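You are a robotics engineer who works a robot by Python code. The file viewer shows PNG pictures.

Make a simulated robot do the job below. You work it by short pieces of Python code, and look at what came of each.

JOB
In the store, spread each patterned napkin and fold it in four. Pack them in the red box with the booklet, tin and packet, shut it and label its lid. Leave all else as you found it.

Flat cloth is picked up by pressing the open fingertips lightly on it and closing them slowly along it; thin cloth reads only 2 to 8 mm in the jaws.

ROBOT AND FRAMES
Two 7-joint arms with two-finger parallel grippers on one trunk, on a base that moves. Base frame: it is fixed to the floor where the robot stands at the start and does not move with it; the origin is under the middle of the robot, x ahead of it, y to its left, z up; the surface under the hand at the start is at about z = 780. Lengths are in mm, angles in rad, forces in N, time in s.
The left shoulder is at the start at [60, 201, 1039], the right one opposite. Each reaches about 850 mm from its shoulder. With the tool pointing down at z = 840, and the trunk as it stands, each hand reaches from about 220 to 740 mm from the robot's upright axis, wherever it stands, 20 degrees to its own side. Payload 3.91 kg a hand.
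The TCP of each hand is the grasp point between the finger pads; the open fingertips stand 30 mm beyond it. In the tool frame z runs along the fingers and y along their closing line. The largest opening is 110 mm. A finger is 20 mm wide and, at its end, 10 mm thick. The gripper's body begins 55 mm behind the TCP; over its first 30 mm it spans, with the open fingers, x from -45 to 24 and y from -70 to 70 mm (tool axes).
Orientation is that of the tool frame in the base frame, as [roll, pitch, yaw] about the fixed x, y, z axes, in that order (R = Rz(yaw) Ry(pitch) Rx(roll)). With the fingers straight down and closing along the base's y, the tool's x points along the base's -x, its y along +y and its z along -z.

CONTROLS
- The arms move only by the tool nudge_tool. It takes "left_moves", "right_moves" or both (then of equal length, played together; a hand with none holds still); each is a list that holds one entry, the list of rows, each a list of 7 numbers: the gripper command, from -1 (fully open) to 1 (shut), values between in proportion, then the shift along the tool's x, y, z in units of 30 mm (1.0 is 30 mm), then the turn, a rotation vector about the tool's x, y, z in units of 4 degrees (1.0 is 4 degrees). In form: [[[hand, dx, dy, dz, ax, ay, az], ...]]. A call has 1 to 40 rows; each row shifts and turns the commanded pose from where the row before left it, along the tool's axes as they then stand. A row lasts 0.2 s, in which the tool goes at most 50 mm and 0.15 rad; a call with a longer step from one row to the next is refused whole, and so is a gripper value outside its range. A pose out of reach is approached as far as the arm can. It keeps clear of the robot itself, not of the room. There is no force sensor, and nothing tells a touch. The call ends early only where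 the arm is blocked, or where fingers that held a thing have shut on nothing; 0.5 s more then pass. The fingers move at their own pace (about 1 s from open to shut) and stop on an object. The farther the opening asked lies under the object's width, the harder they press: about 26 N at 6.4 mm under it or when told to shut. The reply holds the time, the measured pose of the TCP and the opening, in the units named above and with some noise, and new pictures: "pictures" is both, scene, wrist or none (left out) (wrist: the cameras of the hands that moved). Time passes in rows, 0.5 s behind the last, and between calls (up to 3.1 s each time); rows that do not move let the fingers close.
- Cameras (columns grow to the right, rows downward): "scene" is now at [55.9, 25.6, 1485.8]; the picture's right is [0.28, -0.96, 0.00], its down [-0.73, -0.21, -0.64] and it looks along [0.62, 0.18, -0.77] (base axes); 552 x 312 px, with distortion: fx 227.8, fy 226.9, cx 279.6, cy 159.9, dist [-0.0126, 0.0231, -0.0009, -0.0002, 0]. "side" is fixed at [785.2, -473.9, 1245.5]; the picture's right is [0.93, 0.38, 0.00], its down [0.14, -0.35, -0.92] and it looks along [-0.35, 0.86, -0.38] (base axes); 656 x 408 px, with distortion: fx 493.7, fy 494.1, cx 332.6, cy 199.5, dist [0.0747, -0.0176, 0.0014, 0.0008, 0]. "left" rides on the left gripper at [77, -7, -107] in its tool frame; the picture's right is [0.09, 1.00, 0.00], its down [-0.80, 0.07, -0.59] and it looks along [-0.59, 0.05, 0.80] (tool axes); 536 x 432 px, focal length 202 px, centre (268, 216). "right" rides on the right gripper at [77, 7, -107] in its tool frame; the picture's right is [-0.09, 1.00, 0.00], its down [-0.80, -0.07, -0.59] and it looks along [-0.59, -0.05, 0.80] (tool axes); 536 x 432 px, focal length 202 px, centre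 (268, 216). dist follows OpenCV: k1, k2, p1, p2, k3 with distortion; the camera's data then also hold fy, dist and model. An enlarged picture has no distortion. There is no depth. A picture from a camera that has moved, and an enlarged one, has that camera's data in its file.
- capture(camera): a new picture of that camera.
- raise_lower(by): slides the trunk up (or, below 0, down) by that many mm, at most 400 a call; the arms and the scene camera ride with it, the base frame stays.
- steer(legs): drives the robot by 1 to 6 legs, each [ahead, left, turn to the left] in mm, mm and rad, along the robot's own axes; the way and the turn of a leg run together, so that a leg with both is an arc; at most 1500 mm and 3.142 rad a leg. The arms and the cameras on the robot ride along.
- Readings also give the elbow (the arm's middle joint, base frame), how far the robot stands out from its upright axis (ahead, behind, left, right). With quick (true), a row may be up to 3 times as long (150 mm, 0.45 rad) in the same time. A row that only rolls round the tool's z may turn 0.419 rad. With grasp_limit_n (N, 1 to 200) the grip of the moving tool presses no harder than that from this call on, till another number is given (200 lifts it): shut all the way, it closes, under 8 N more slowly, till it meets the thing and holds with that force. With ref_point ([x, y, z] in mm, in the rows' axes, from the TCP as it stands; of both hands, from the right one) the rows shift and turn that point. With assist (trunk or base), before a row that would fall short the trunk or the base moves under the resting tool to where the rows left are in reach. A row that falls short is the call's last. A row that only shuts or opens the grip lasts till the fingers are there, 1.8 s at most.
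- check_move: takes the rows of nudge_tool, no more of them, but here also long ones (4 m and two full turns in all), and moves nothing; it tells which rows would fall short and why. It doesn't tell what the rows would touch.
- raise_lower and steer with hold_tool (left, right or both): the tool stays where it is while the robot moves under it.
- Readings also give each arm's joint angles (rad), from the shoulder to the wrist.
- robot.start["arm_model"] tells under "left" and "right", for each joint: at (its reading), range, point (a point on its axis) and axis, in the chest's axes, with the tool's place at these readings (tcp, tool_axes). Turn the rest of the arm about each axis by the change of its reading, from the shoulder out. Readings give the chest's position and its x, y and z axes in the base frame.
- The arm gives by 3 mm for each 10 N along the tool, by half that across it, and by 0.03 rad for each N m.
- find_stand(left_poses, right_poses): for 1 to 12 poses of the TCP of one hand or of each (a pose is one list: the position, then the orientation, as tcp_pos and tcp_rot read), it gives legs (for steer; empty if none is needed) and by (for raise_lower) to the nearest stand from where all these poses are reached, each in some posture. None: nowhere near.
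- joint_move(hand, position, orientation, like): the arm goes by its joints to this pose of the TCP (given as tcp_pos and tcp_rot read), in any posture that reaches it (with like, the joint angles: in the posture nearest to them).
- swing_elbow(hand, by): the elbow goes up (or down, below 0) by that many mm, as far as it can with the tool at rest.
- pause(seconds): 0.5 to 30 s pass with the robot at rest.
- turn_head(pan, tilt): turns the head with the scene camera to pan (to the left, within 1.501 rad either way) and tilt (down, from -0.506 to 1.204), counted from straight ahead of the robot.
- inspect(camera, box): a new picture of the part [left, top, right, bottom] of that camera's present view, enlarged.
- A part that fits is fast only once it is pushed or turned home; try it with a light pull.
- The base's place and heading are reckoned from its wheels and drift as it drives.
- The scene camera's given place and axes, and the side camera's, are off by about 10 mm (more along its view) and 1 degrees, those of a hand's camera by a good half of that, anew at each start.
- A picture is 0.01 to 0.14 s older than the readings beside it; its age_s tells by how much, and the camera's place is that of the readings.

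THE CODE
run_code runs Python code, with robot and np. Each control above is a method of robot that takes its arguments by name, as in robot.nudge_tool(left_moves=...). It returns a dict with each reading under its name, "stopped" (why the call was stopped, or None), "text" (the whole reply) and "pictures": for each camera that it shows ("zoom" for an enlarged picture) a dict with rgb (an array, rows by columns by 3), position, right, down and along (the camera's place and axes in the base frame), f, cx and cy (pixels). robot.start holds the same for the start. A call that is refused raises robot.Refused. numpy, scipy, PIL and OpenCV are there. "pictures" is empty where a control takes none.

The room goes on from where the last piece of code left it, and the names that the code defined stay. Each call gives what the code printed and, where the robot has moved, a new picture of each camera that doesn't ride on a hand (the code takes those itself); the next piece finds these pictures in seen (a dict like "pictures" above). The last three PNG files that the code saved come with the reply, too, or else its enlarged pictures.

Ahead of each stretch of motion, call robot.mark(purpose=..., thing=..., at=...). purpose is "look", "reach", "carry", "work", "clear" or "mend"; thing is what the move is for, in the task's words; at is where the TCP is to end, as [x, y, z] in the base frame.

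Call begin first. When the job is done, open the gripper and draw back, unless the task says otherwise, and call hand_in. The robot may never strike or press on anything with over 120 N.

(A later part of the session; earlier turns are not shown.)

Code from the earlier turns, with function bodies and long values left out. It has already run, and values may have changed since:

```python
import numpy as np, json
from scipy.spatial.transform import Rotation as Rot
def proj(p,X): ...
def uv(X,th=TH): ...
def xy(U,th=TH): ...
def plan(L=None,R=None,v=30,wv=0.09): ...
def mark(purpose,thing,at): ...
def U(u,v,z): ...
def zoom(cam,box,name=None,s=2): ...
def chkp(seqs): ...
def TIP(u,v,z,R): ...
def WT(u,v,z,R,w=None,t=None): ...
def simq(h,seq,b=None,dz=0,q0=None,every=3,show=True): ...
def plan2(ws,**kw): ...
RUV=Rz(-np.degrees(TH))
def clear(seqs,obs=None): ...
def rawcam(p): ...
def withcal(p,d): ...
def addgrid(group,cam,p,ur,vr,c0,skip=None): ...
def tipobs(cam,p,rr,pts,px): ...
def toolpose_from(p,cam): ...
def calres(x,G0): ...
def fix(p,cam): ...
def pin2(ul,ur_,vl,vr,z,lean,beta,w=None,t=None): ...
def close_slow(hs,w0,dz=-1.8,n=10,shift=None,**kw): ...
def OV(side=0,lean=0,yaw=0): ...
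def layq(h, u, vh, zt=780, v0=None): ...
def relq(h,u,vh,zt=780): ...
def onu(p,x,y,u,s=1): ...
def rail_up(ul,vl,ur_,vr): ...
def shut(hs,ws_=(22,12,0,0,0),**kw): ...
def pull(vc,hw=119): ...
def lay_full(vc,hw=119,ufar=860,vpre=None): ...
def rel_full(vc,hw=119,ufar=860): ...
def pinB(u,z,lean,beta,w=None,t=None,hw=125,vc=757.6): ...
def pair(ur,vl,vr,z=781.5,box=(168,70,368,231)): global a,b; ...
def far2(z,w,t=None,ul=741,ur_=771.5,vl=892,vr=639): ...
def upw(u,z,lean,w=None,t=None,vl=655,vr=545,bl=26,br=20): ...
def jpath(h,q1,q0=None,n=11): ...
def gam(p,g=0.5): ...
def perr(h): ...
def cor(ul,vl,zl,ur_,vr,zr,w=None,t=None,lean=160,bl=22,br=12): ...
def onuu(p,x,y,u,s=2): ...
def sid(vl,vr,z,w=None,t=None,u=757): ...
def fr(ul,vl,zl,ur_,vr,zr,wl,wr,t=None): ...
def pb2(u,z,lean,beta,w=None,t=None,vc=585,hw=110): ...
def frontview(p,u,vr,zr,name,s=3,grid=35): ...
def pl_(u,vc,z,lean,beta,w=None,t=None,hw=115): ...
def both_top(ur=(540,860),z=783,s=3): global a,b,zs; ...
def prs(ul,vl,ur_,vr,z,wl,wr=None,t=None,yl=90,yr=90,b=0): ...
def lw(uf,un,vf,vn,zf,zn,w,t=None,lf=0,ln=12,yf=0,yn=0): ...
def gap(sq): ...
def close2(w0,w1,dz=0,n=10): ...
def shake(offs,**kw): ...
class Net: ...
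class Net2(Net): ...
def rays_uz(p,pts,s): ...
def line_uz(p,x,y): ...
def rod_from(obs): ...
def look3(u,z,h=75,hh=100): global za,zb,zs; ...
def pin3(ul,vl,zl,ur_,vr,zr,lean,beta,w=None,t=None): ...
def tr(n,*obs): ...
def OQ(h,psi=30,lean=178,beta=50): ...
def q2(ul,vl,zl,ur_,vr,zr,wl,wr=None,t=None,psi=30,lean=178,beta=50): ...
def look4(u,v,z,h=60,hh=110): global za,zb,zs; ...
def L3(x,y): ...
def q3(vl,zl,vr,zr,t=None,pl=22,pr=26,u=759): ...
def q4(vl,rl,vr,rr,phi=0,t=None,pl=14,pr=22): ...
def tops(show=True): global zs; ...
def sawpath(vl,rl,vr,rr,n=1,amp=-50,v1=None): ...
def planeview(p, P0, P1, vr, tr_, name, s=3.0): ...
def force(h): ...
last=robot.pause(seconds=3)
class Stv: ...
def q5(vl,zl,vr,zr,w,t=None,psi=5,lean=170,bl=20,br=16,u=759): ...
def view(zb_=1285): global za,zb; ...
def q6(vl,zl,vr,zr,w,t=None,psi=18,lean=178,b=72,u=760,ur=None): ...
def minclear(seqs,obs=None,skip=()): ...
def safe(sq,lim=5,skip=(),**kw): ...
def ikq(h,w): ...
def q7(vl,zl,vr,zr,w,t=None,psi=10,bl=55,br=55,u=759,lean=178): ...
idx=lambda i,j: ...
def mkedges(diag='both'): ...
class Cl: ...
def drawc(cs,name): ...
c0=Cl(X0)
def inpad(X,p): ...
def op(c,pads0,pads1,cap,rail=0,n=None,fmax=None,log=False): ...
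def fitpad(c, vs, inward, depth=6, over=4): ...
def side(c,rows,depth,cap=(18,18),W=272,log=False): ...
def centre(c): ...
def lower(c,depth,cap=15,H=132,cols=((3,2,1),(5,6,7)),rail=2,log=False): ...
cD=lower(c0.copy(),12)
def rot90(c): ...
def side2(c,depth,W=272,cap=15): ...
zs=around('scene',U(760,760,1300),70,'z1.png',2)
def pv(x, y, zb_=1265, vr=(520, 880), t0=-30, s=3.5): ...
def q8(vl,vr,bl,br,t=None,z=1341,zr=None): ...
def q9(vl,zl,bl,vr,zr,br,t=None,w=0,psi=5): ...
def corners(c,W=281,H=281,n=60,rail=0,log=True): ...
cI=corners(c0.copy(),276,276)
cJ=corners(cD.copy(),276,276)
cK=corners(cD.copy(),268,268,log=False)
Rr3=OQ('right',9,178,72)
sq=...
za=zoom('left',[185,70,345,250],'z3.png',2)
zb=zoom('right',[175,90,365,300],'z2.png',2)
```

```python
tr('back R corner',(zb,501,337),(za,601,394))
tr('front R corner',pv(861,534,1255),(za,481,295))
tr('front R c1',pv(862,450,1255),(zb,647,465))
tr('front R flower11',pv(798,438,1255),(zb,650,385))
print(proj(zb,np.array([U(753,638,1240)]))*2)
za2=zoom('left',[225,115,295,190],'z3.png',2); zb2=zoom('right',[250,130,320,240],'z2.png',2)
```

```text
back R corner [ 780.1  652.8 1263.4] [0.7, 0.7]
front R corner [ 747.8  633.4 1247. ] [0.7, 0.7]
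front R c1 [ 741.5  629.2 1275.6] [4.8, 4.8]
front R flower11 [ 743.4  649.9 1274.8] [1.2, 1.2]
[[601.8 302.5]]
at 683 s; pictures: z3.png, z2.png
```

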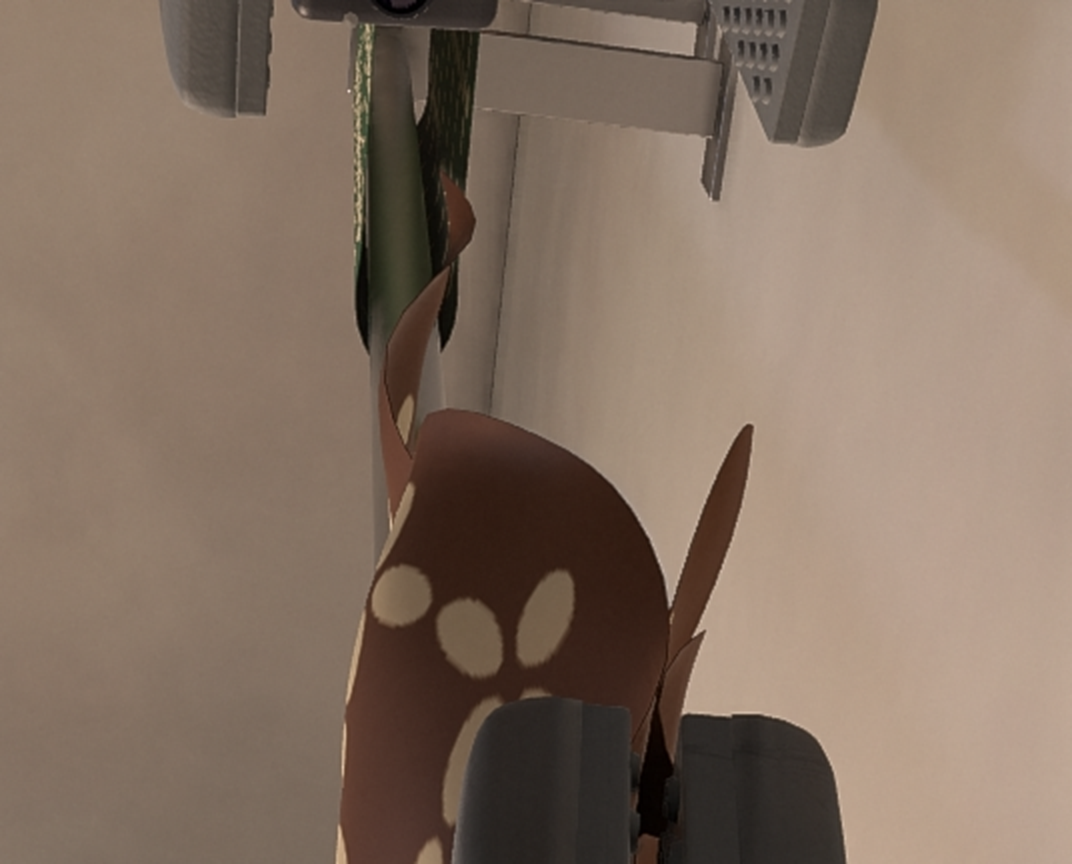

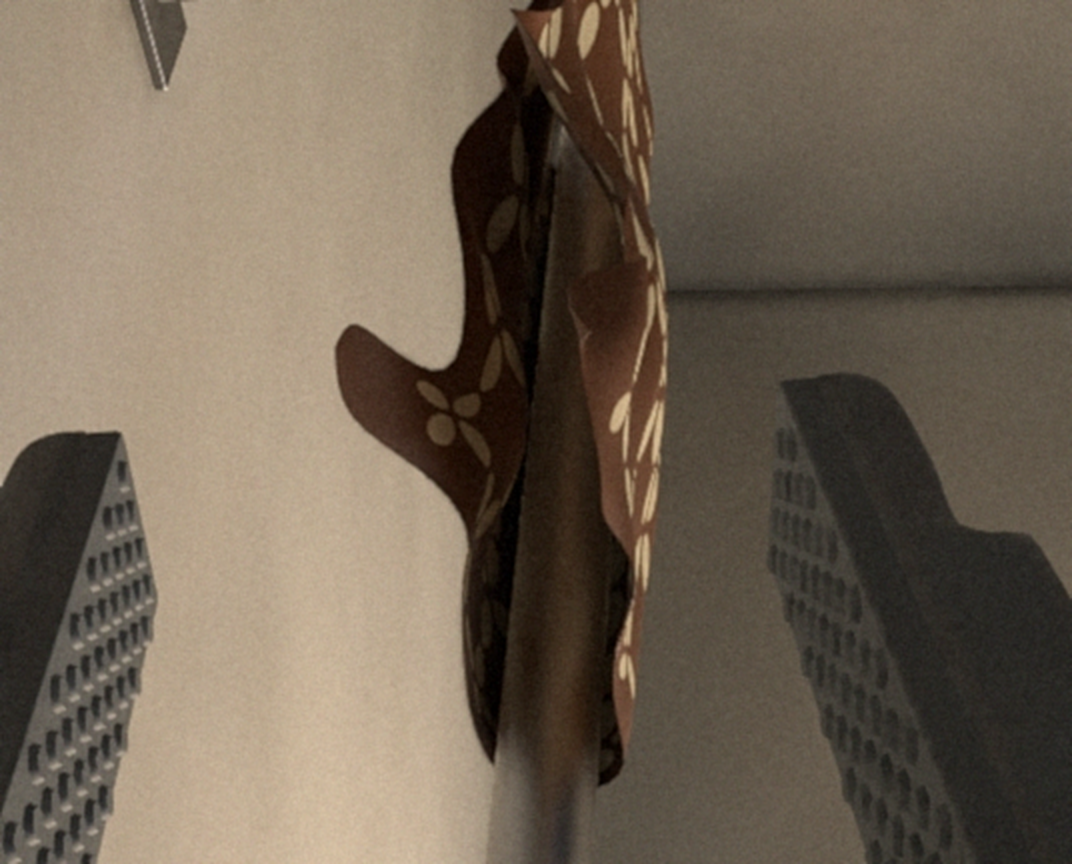

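```python
Rr=OQ('right',7,178,74)
mark('mend','brown patterned napkin',TIP(760,661,1257,Rr))
sq=plan(R=[WT(761,661,1257,Rr,60,t=4),WT(759,661,1257,Rr,26,t=2),WT(759,661,1257.2,Rr,0,t=1)],v=18); safe(sq,quiet=True); print(last['right_grip_width'])
assert last['right_grip_width']>0.3
Rl3=OQ('left',9,178,70)
sq=plan(L=[WT(759,752,1260,OQ('left',5,178,90),40,t=2),WT(759,800,1236,OQ('left',7,178,80),56),WT(758,862,1236,Rl3,60)],v=22); clear(sq); safe(sq,quiet=True)
za=zoom('left',[165,80,355,290],'z3.png',2); zb=zoom('right',[215,50,345,200],'z2.png',2); view(1255)
```

```text
7 rows: every row is in reach
min clearance 24 ('right', 'wingL', 0)
1.7
  left clearance {'rod': (36, 0), 'bracket': (20, 0)}
8 rows: every row is in reach
min clearance 20 ('left', 'bracket', 0)
{'left': array([ 2., -1., -6.]), 'right': array([0., 1., 3.])} 60.5 1.7 (np.float64(817.0), np.float64(646.0))
at 688 s; pictures: scene, side, z3.png, z2.png, z1.png
```

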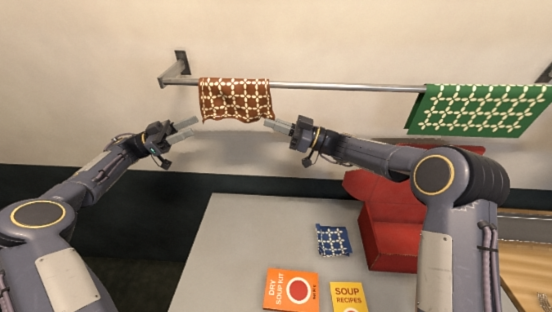

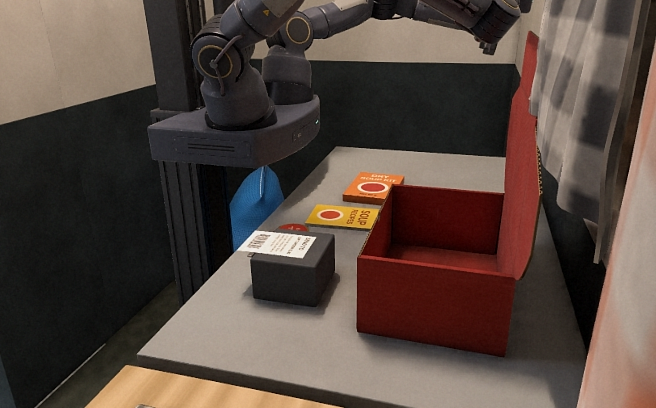

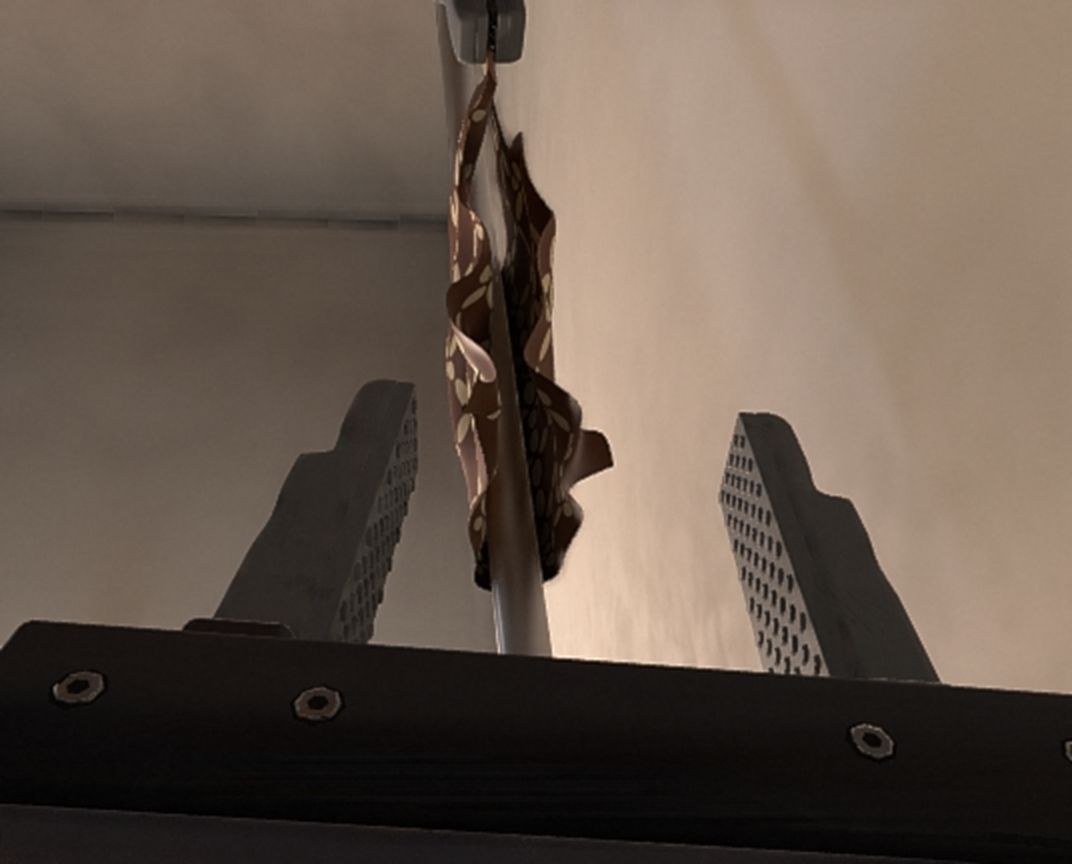

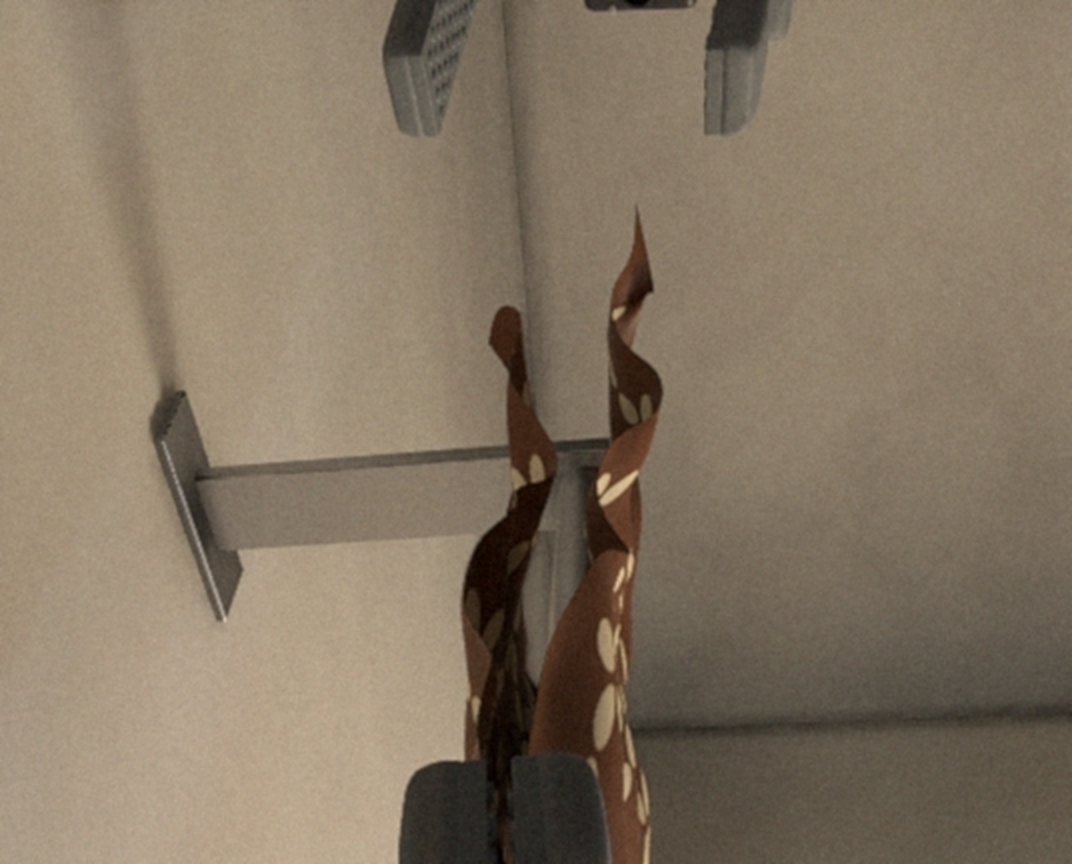

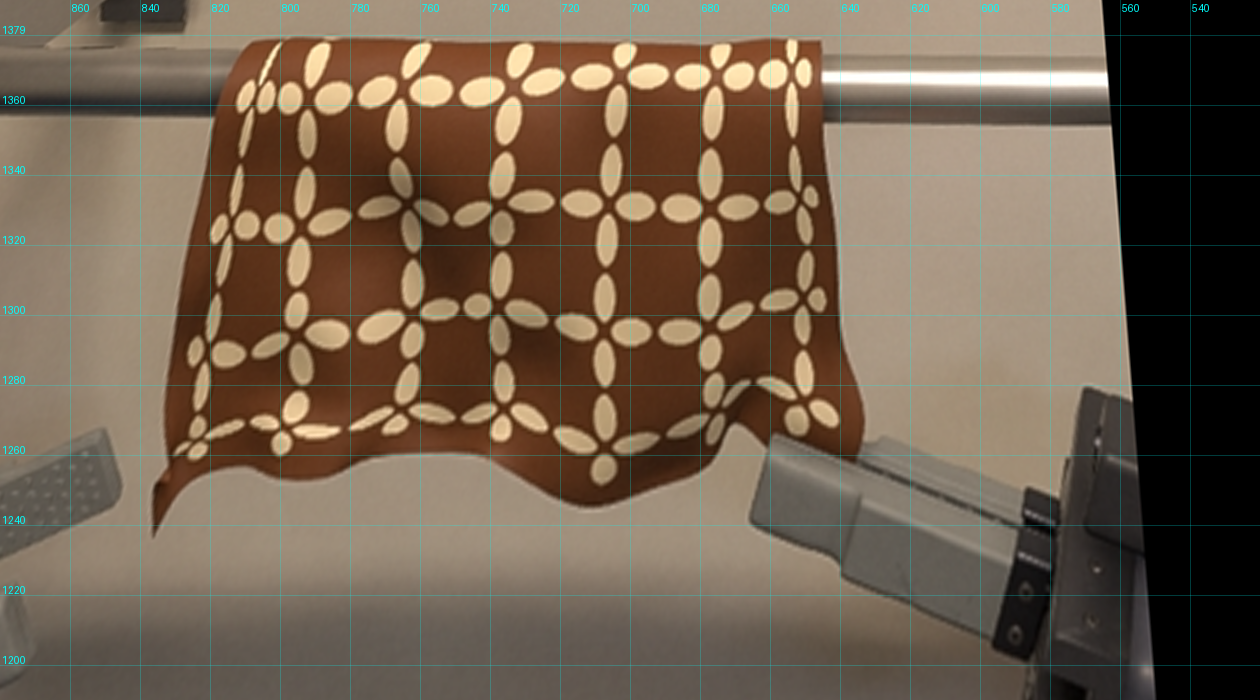

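```python
tr('back L corner',(zb,505,310),(za,608,445))
tr('back L c',(zb,490,342),(za,612,465))
tr('front L corner',pv(153,537,1255),(zb,637,205))
tr('front L corner',pv(153,537,1255),(za,452,322))
tr('front L c1',pv(155,485,1255),(zb,652,292))
tr('front L 11',pv(200,440,1255),(zb,622,318))
za2=zoom('left',[235,140,290,215],'z3.png',2)
```

```text
back L corner [ 774.6  835.2 1267.9] [0.1, 0.1]
back L c [ 777.9  835.4 1275.2] [1.0, 1.0]
front L corner [ 744.3  829.7 1247.3] [0.4, 0.4]
front L corner [ 738.   823.5 1247.1] [5.6, 5.6]
front L c1 [ 740.9  827.9 1263.5] [0.2, 0.2]
front L 11 [ 748.8  820.9 1267.5] [2.3, 2.3]
at 688 s; pictures: z3.png
```

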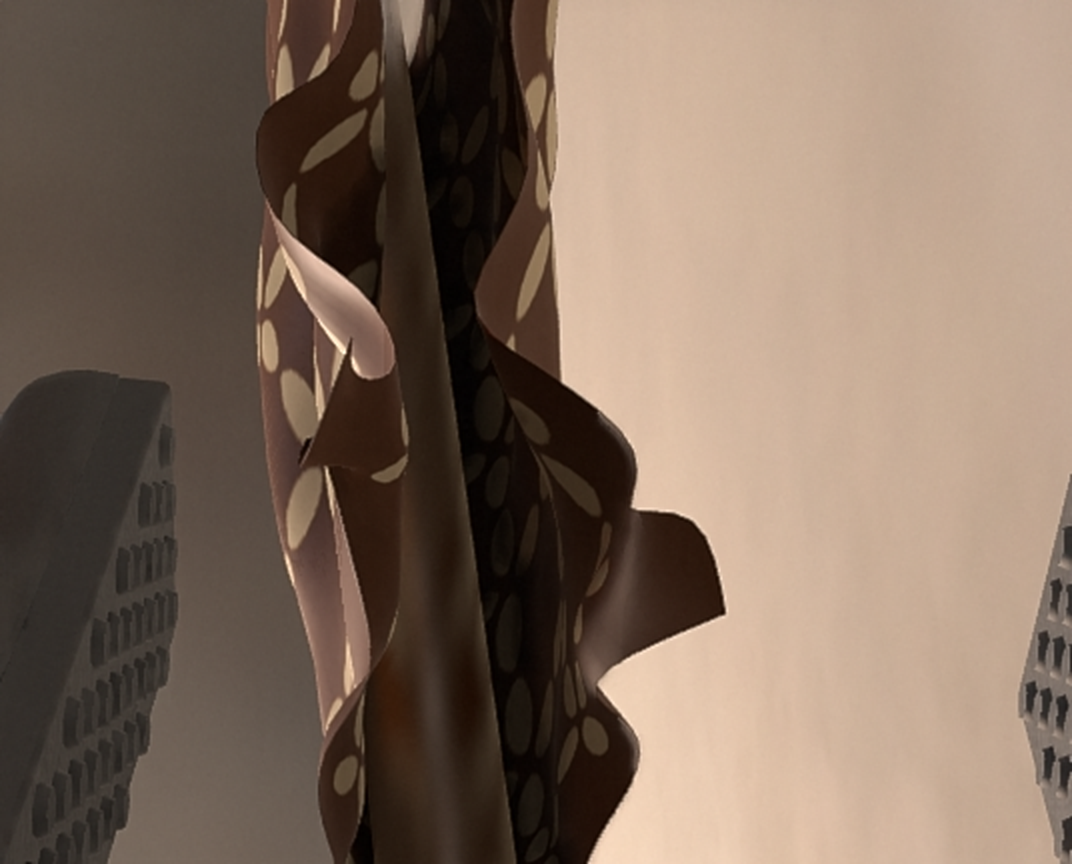

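```python
Rl=OQ('left',5,164,10)
mark('mend','brown patterned napkin',TIP(761,834,1282,Rl))
sq=plan(L=[WT(758,862,1250,OQ('left',7,170,40),60),WT(760,850,1270,OQ('left',5,165,16),60),WT(762,834,1282,Rl,56)],v=18)
simq('left',sq['left'],every=3); clear(sq); safe(sq,quiet=True)
za=zoom('left',[165,80,355,290],'z3.png',2); zb=zoom('right',[215,50,345,200],'z2.png',2); view(1255)
```

```text
left 0 [0.52, 0.99, 0.11, 0.83, -1.7, -1.85, 1.31] err 0 margin 0.16 elbow [ 446.  983. 1266.]
  left 3 [0.43, 1.01, -0.08, 0.97, -1.32, -1.96, 1.3] err 0 margin 0.05 elbow [ 462.  960. 1267.]
  left 6 [0.37, 1.03, -0.08, 1.13, -1.04, -2.02, 1.31] err 0 margin -0.01 elbow [ 472.  945. 1266.]
  left 9 [0.28, 1.03, -0.06, 1.27, -0.78, -2.06, 1.31] err 0 margin -0.06 elbow [ 480.  923. 1275.]
  left 11 [0.19, 1.02, -0.03, 1.35, -0.59, -2.08, 1.29] err 0 margin -0.07 elbow [ 484.  898. 1287.]
  left clearance {}
12 rows: every row is in reach
min clearance 89 ('left', 'bracket', 0)
{'left': array([-0.,  2., -2.]), 'right': array([-1.,  1.,  0.])} 56.3 1.7 (np.float64(817.0), np.float64(646.0))
at 691 s; pictures: scene, side, z3.png, z2.png, z1.png
```

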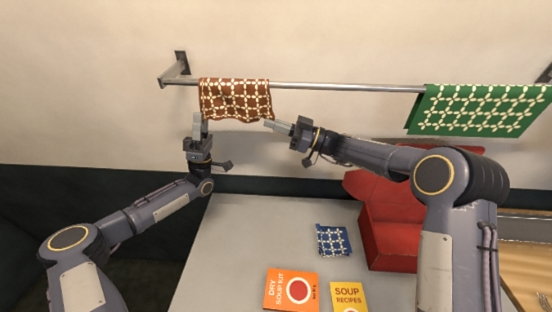

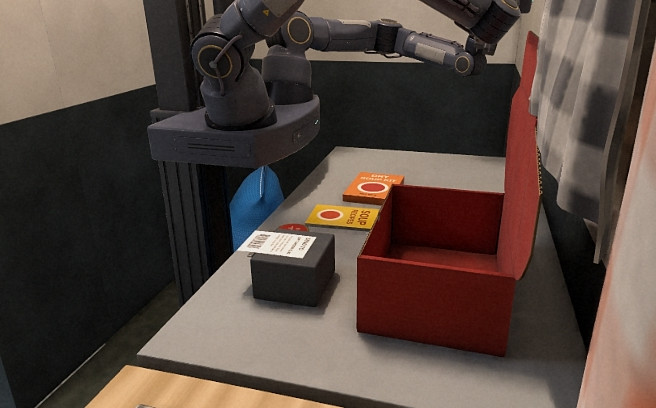

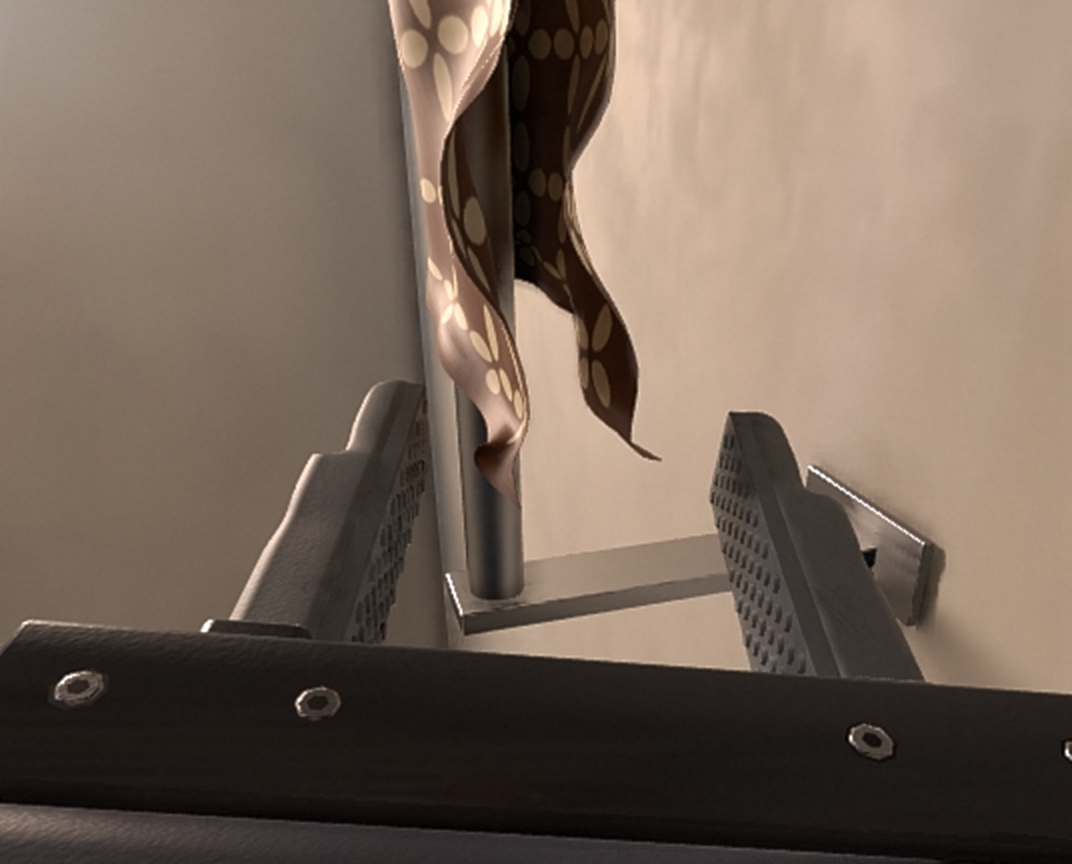

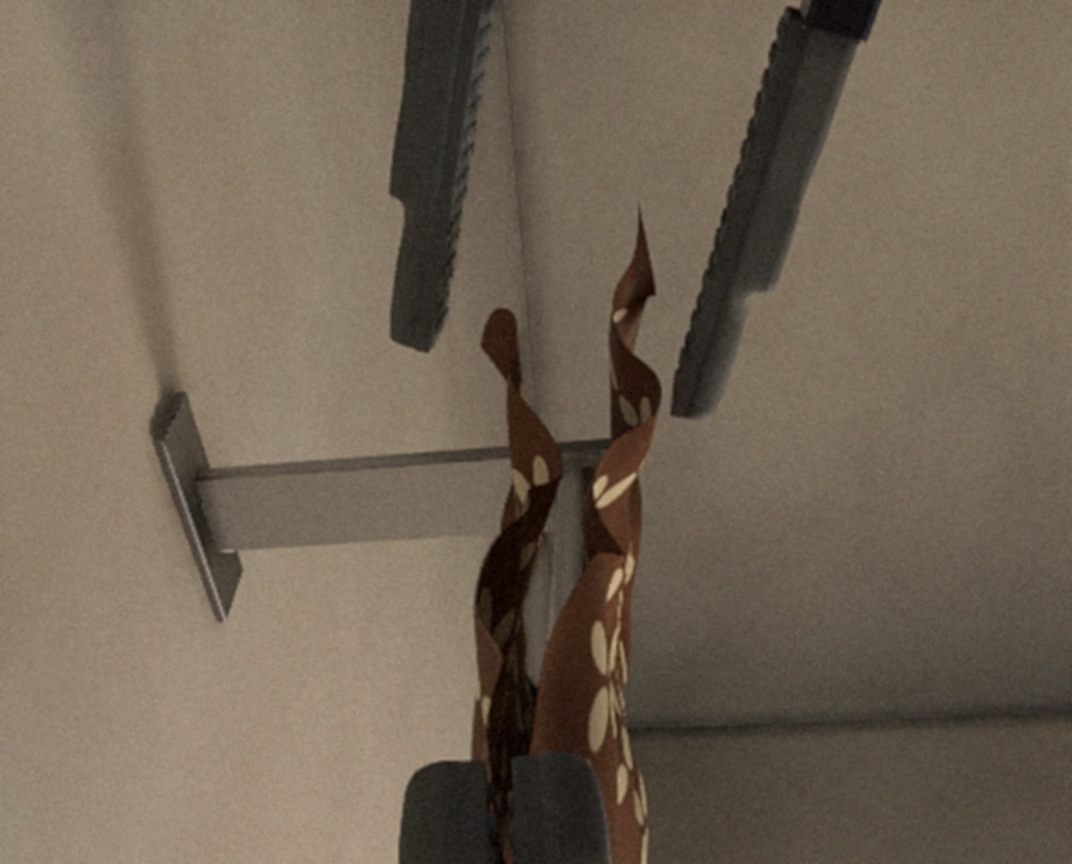

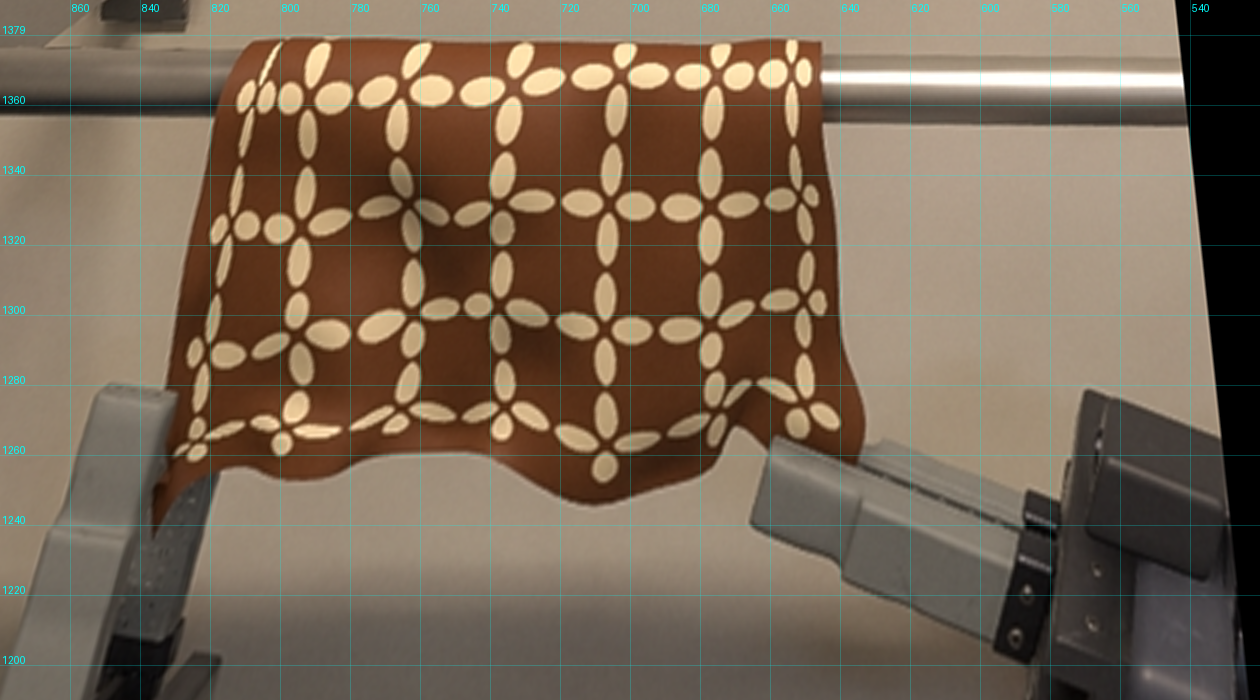

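```python
for n,(p,q) in {'F corner':((520,505),(639,205)),'F 01':((477,462),(654,293)),'F 11':((497,368),(622,325)),'B corner':((660,460),(483,345)),'B corner b':((640,447),(503,310)),'B 17':((595,355),(515,395))}.items():
    tr(n,(za,)+p,(zb,)+q)
tr('F11',(za,497,368),pv(200,440,1255)); tr('Fc',(za,520,505),pv(153,537,1255))
```

```text
F corner [ 743.5  829.7 1246.6] [0.0, 0.0]
F 01 [ 740.4  829.  1264.1] [0.1, 0.1]
F 11 [ 745.7  813.4 1263.5] [1.4, 1.4]
B corner [ 780.   837.6 1276.5] [0.9, 0.9]
B corner b [ 772.5  830.6 1266.3] [1.9, 1.9]
B 17 [ 769.   816.8 1279.2] [2.9, 2.9]
F11 [ 745.6  816.8 1272.5] [1.3, 1.3]
Fc [ 743.9  829.7 1247.7] [0.4, 0.4]
at 691 s; pictures: none, as the robot has not moved
```

```python
sq=plan(L=[WT(762,829,1283,Rl,26,t=3),WT(762,829,1283.2,Rl,0,t=1)]); safe(sq,quiet=True); print(last['left_grip_width'])
assert last['left_grip_width']>0.3
mark('mend','brown patterned napkin',TIP(762,846,1282,Rl))
sq=plan(L=[WT(763,842,1281,OQ('left',5,168,20),0,t=7)],R=[WT(759,634,1256,OQ('right',7,178,72),0,t=7)]); safe(sq,quiet=True)
za=zoom('left',[165,20,355,260],'z3.png',2); zb=zoom('right',[175,70,365,300],'z2.png',2); view(1255)
```

```text
4 rows: every row is in reach
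min clearance 106 ('left', 'wall', 0)
2.0
7 rows: every row is in reach
min clearance 30 ('right', 'wingL', 6)
{'left': array([ 0., -7.,  5.]), 'right': array([-1.,  1.,  4.])} 2.0 1.7 (np.float64(815.0), np.float64(645.0))
at 695 s; pictures: scene, side, z3.png, z2.png, z1.png
```

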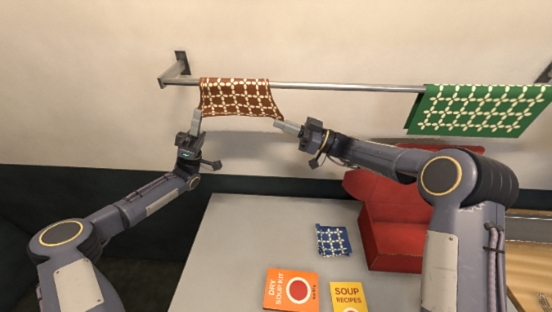

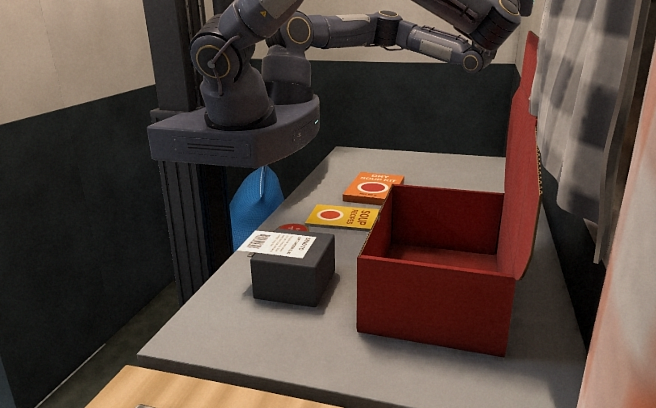

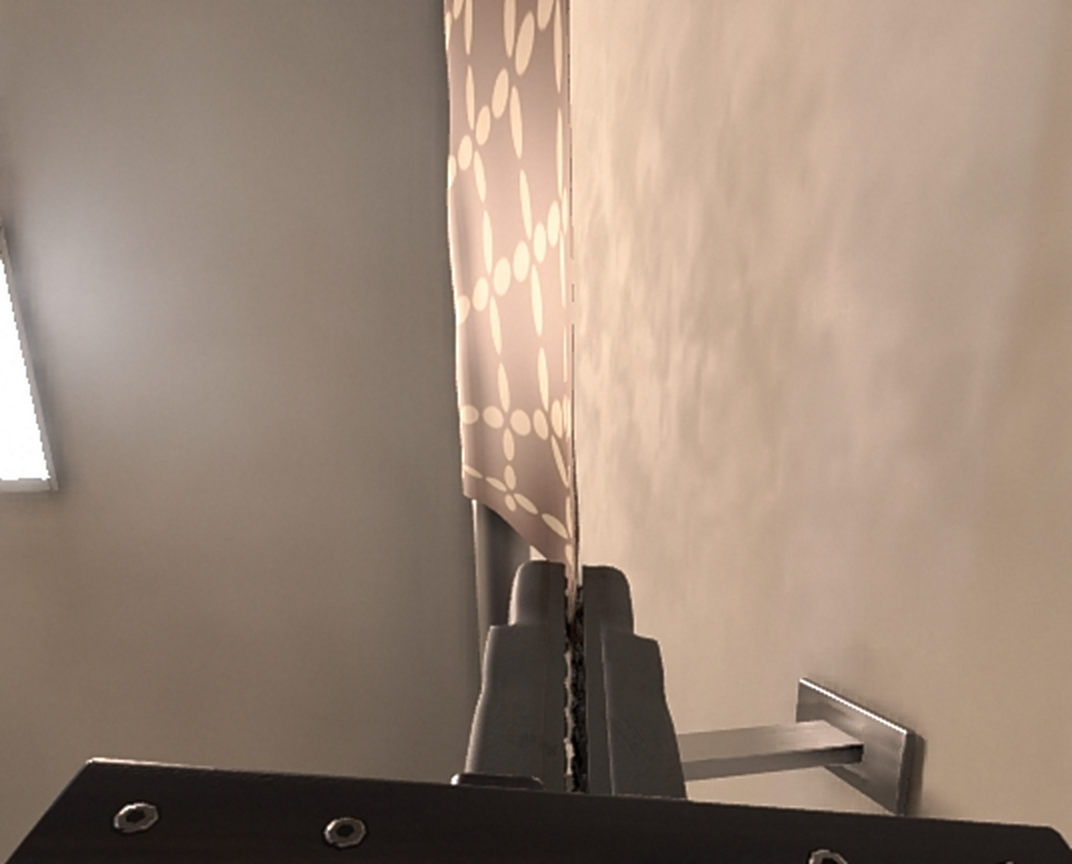

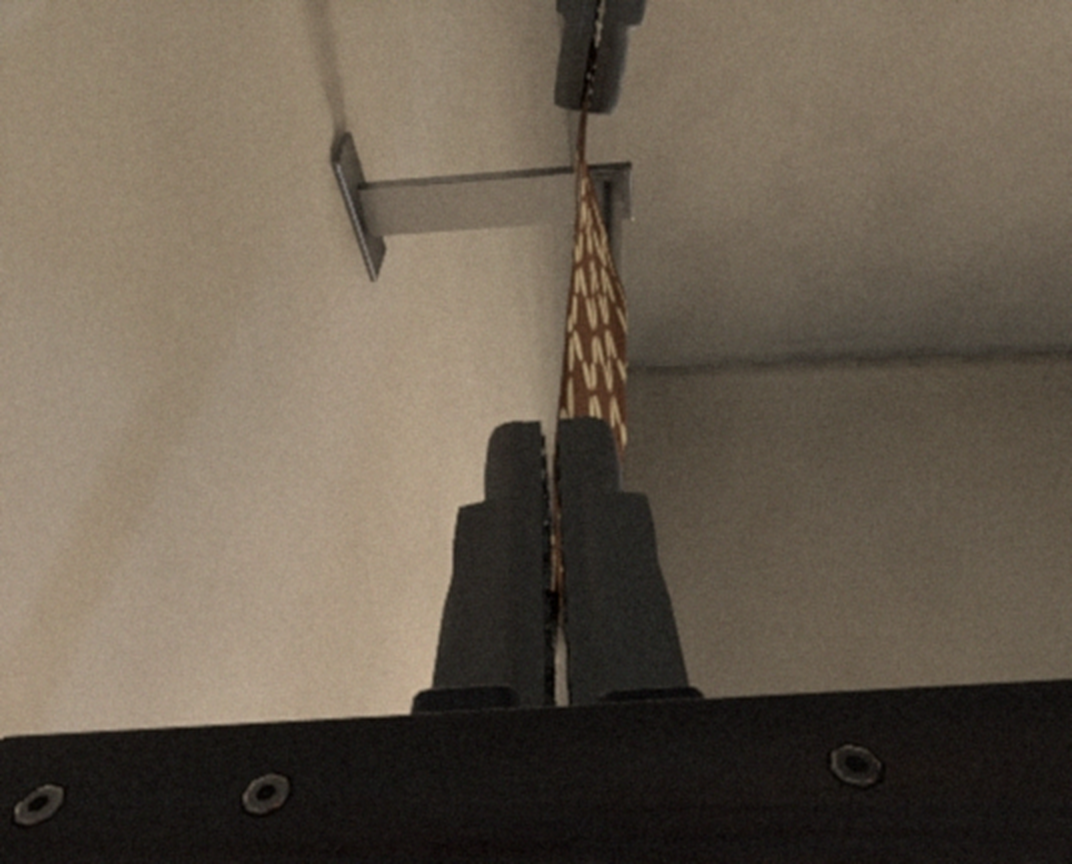

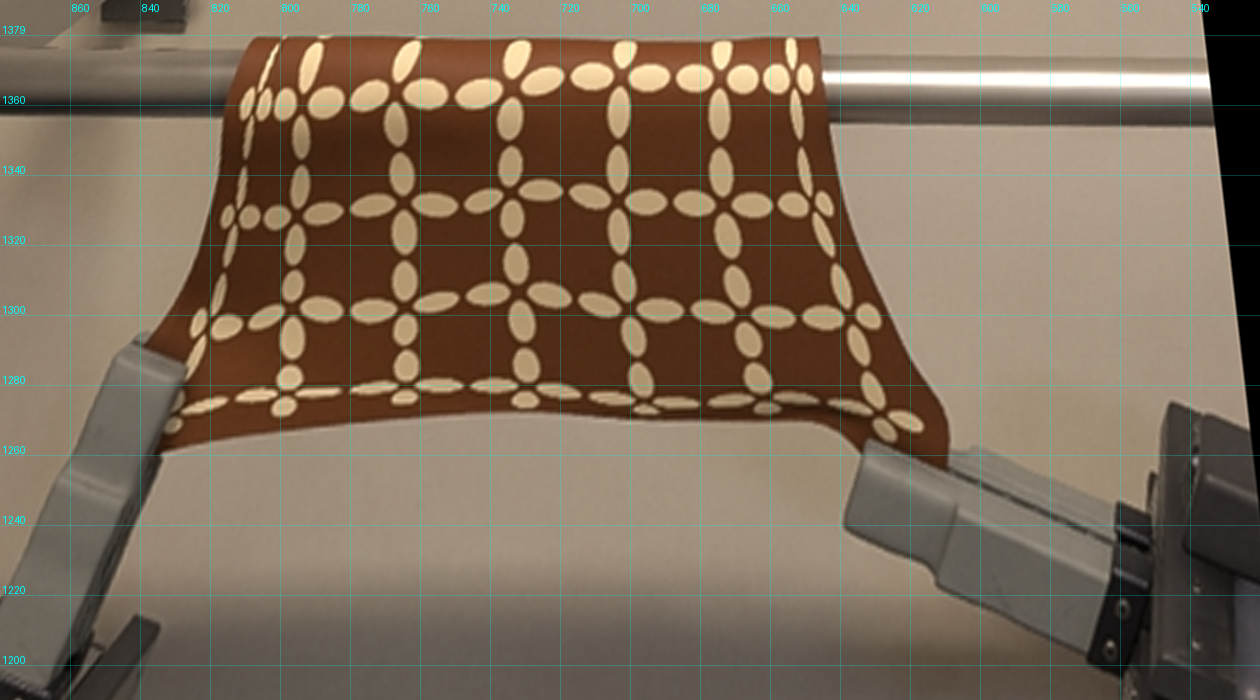

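```python
sq=plan(L=[WT(763,849,1271,OQ('left',5,168,22),0,t=6)],R=[WT(759,626,1244,OQ('right',7,178,72),0,t=6)]); safe(sq,quiet=True)
za=zoom('left',[165,20,355,260],'z3.png',2); view(1250)
```

```text
6 rows: every row is in reach
min clearance 21 ('right', 'wingL', 5)
{'left': array([-10., -25.,  21.]), 'right': array([-10.,  10.,  22.])} 2.0 1.7 (np.float64(816.0), np.float64(645.0))
at 696 s; pictures: scene, side, z3.png, z1.png
```

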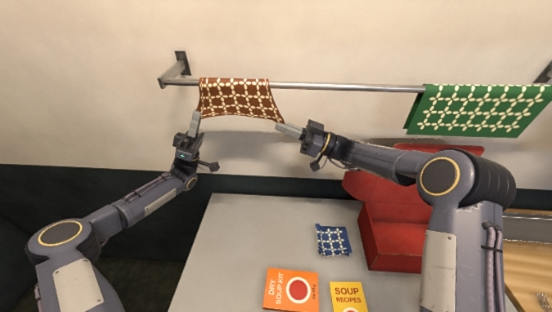

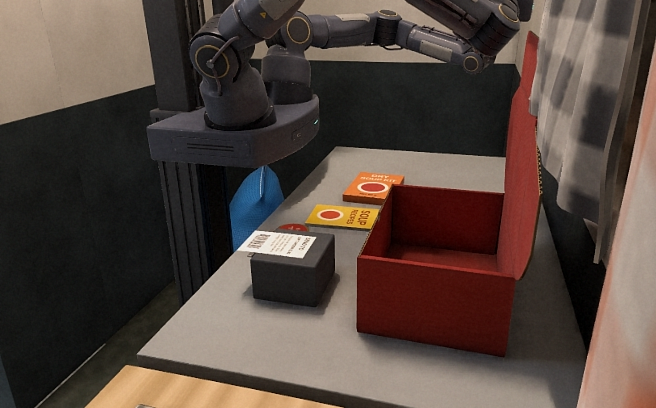

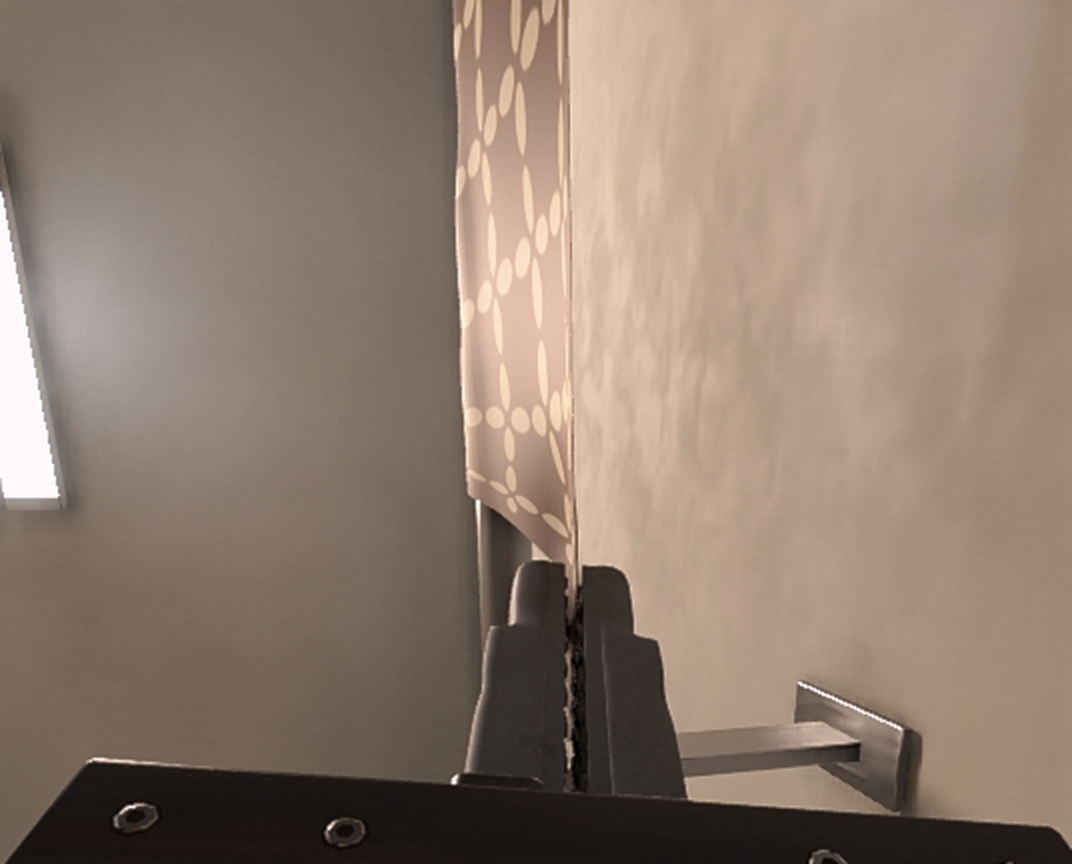

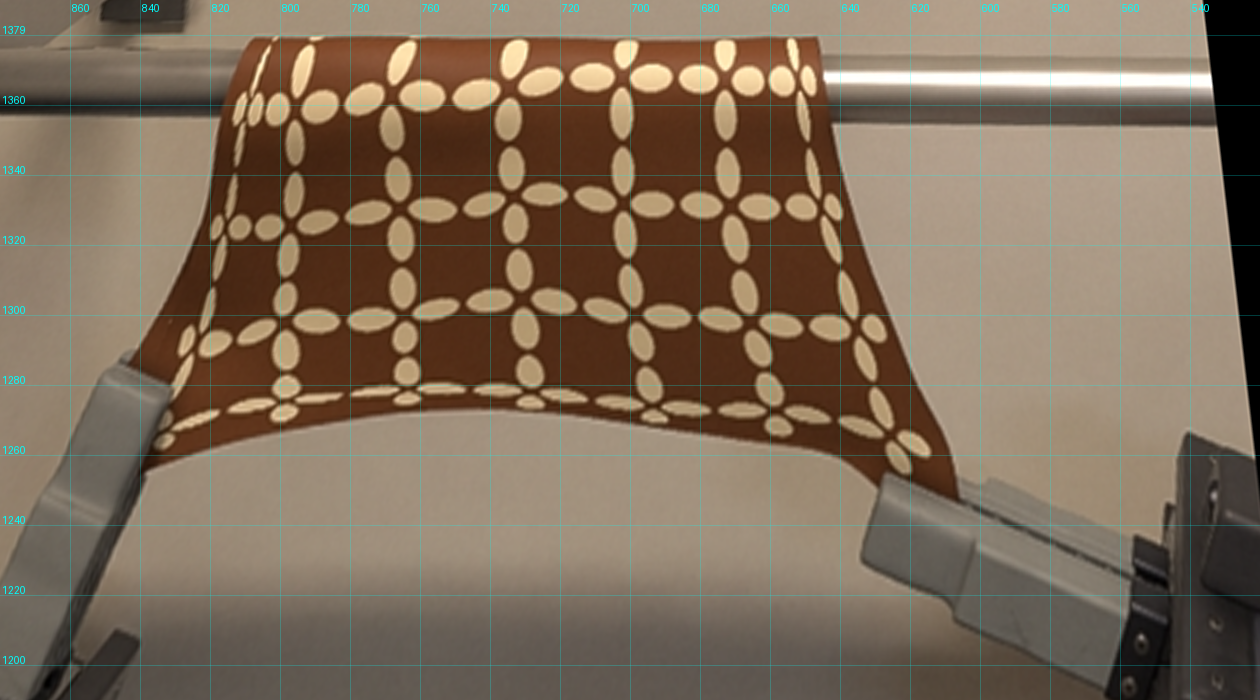

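```python
def orb(phi,vl,rl,vr,rr,t=None,bl=22,br=72):
    out={}
    for h,v,r,R0,du in (('left',vl,rl,OQ('left',5,168,bl),4),('right',vr,rr,OQ('right',7,178,br),0)):
        ax=xy(0,1,0) if False else RUV.inv().apply([0,1,0])
        Q=Rot.from_rotvec(ax*np.radians(phi)); c=U(759,v,1358); tip=c+Q.apply(U(759+du,v,1358-r)-c); q=uv(tip)
        out[h]=WT(q[0],q[1],q[2],Q*R0,0,t)
    return out
w=orb(30,848,84,628,111); print([uv(w[h]['p']) for h in w])
sq=plan2([orb(p,848,84,628,111) for p in (12,25,38,50,60)],v=22); print(gap(sq).min()); clear(sq); chkp(sq)
for h in sq: simq(h,sq[h],every=3)
```

```text
[array([ 701. ,  858.7, 1263.1]), array([ 695.6,  599.7, 1255.7])]
243.0
  left clearance {}
  right clearance {'wingL': (31, 0)}
12 rows: every row is in reach
  left 0 [0.46, 1.02, 0.24, 1.28, -1.07, -1.9, 1.22] err 0 margin 0.10 elbow [ 457.  967. 1263.]
  left 3 [0.29, 0.77, -0.1, 1.66, -0.83, -1.89, 1.36] err 0 margin 0.12 elbow [ 425.  931. 1346.]
  left 6 [0.28, 0.54, -0.11, 1.9, -0.83, -1.66, 1.45] err 0 margin 0.35 elbow [ 366.  931. 1396.]
  left 9 [0.27, 0.28, -0.12, 2.04, -0.87, -1.32, 1.61] err 0 margin 0.61 elbow [ 291.  921. 1436.]
  left 11 [0.24, 0.12, -0.11, 2.07, -0.94, -1.05, 1.78] err 0 margin 0.58 elbow [ 239.  911. 1452.]
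  right 0 [-0.05, 0.92, 0.02, 1.27, 1.64, 1.37, -2.15] err 0 margin 0.64 elbow [ 465.  326. 1337.]
  right 3 [-0.07, 0.76, 0.02, 1.5, 1.69, 1.26, -1.96] err 0 margin 0.75 elbow [ 429.  316. 1375.]
  right 6 [-0.1, 0.63, 0.03, 1.65, 1.7, 1.15, -1.72] err 0 margin 0.86 elbow [ 394.  307. 1403.]
  right 9 [-0.13, 0.49, 0.05, 1.73, 1.67, 1.03, -1.41] err 0 margin 0.92 elbow [ 355.  300. 1426.]
  right 11 [-0.15, 0.42, 0.06, 1.75, 1.61, 0.95, -1.15] err 0 margin 0.90 elbow [ 332.  296. 1437.]
at 696 s; pictures: scene, side
```

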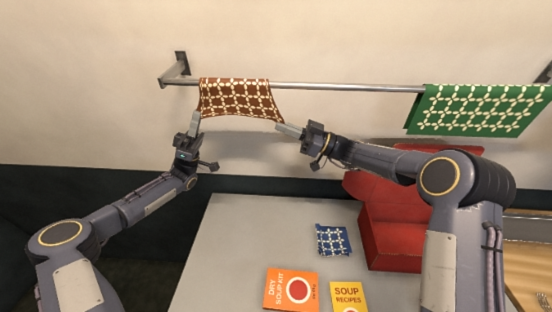

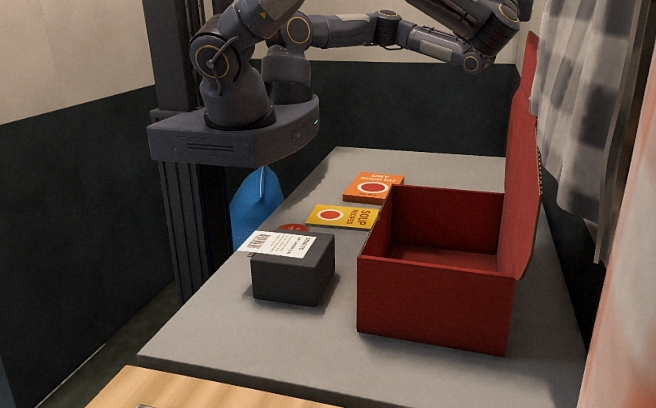

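```python
mark('mend','brown patterned napkin',sq['left'][-1][0])
safe(sq,quiet=True)
print({h:force(h) for h in ('left','right')},last['left_grip_width'],last['right_grip_width'],tops(False))
planeview(zs,(754,1368),(668,1305),(520,880),(-30,170),'z1.png',3.5)
```

```text
12 rows: every row is in reach
min clearance 31 ('right', 'wingL', 0)
{'left': array([10., -9., 11.]), 'right': array([13.,  5.,  3.])} 2.0 1.7 (np.float64(825.0), np.float64(643.0))
at 699 s; pictures: scene, side, z1.png
```

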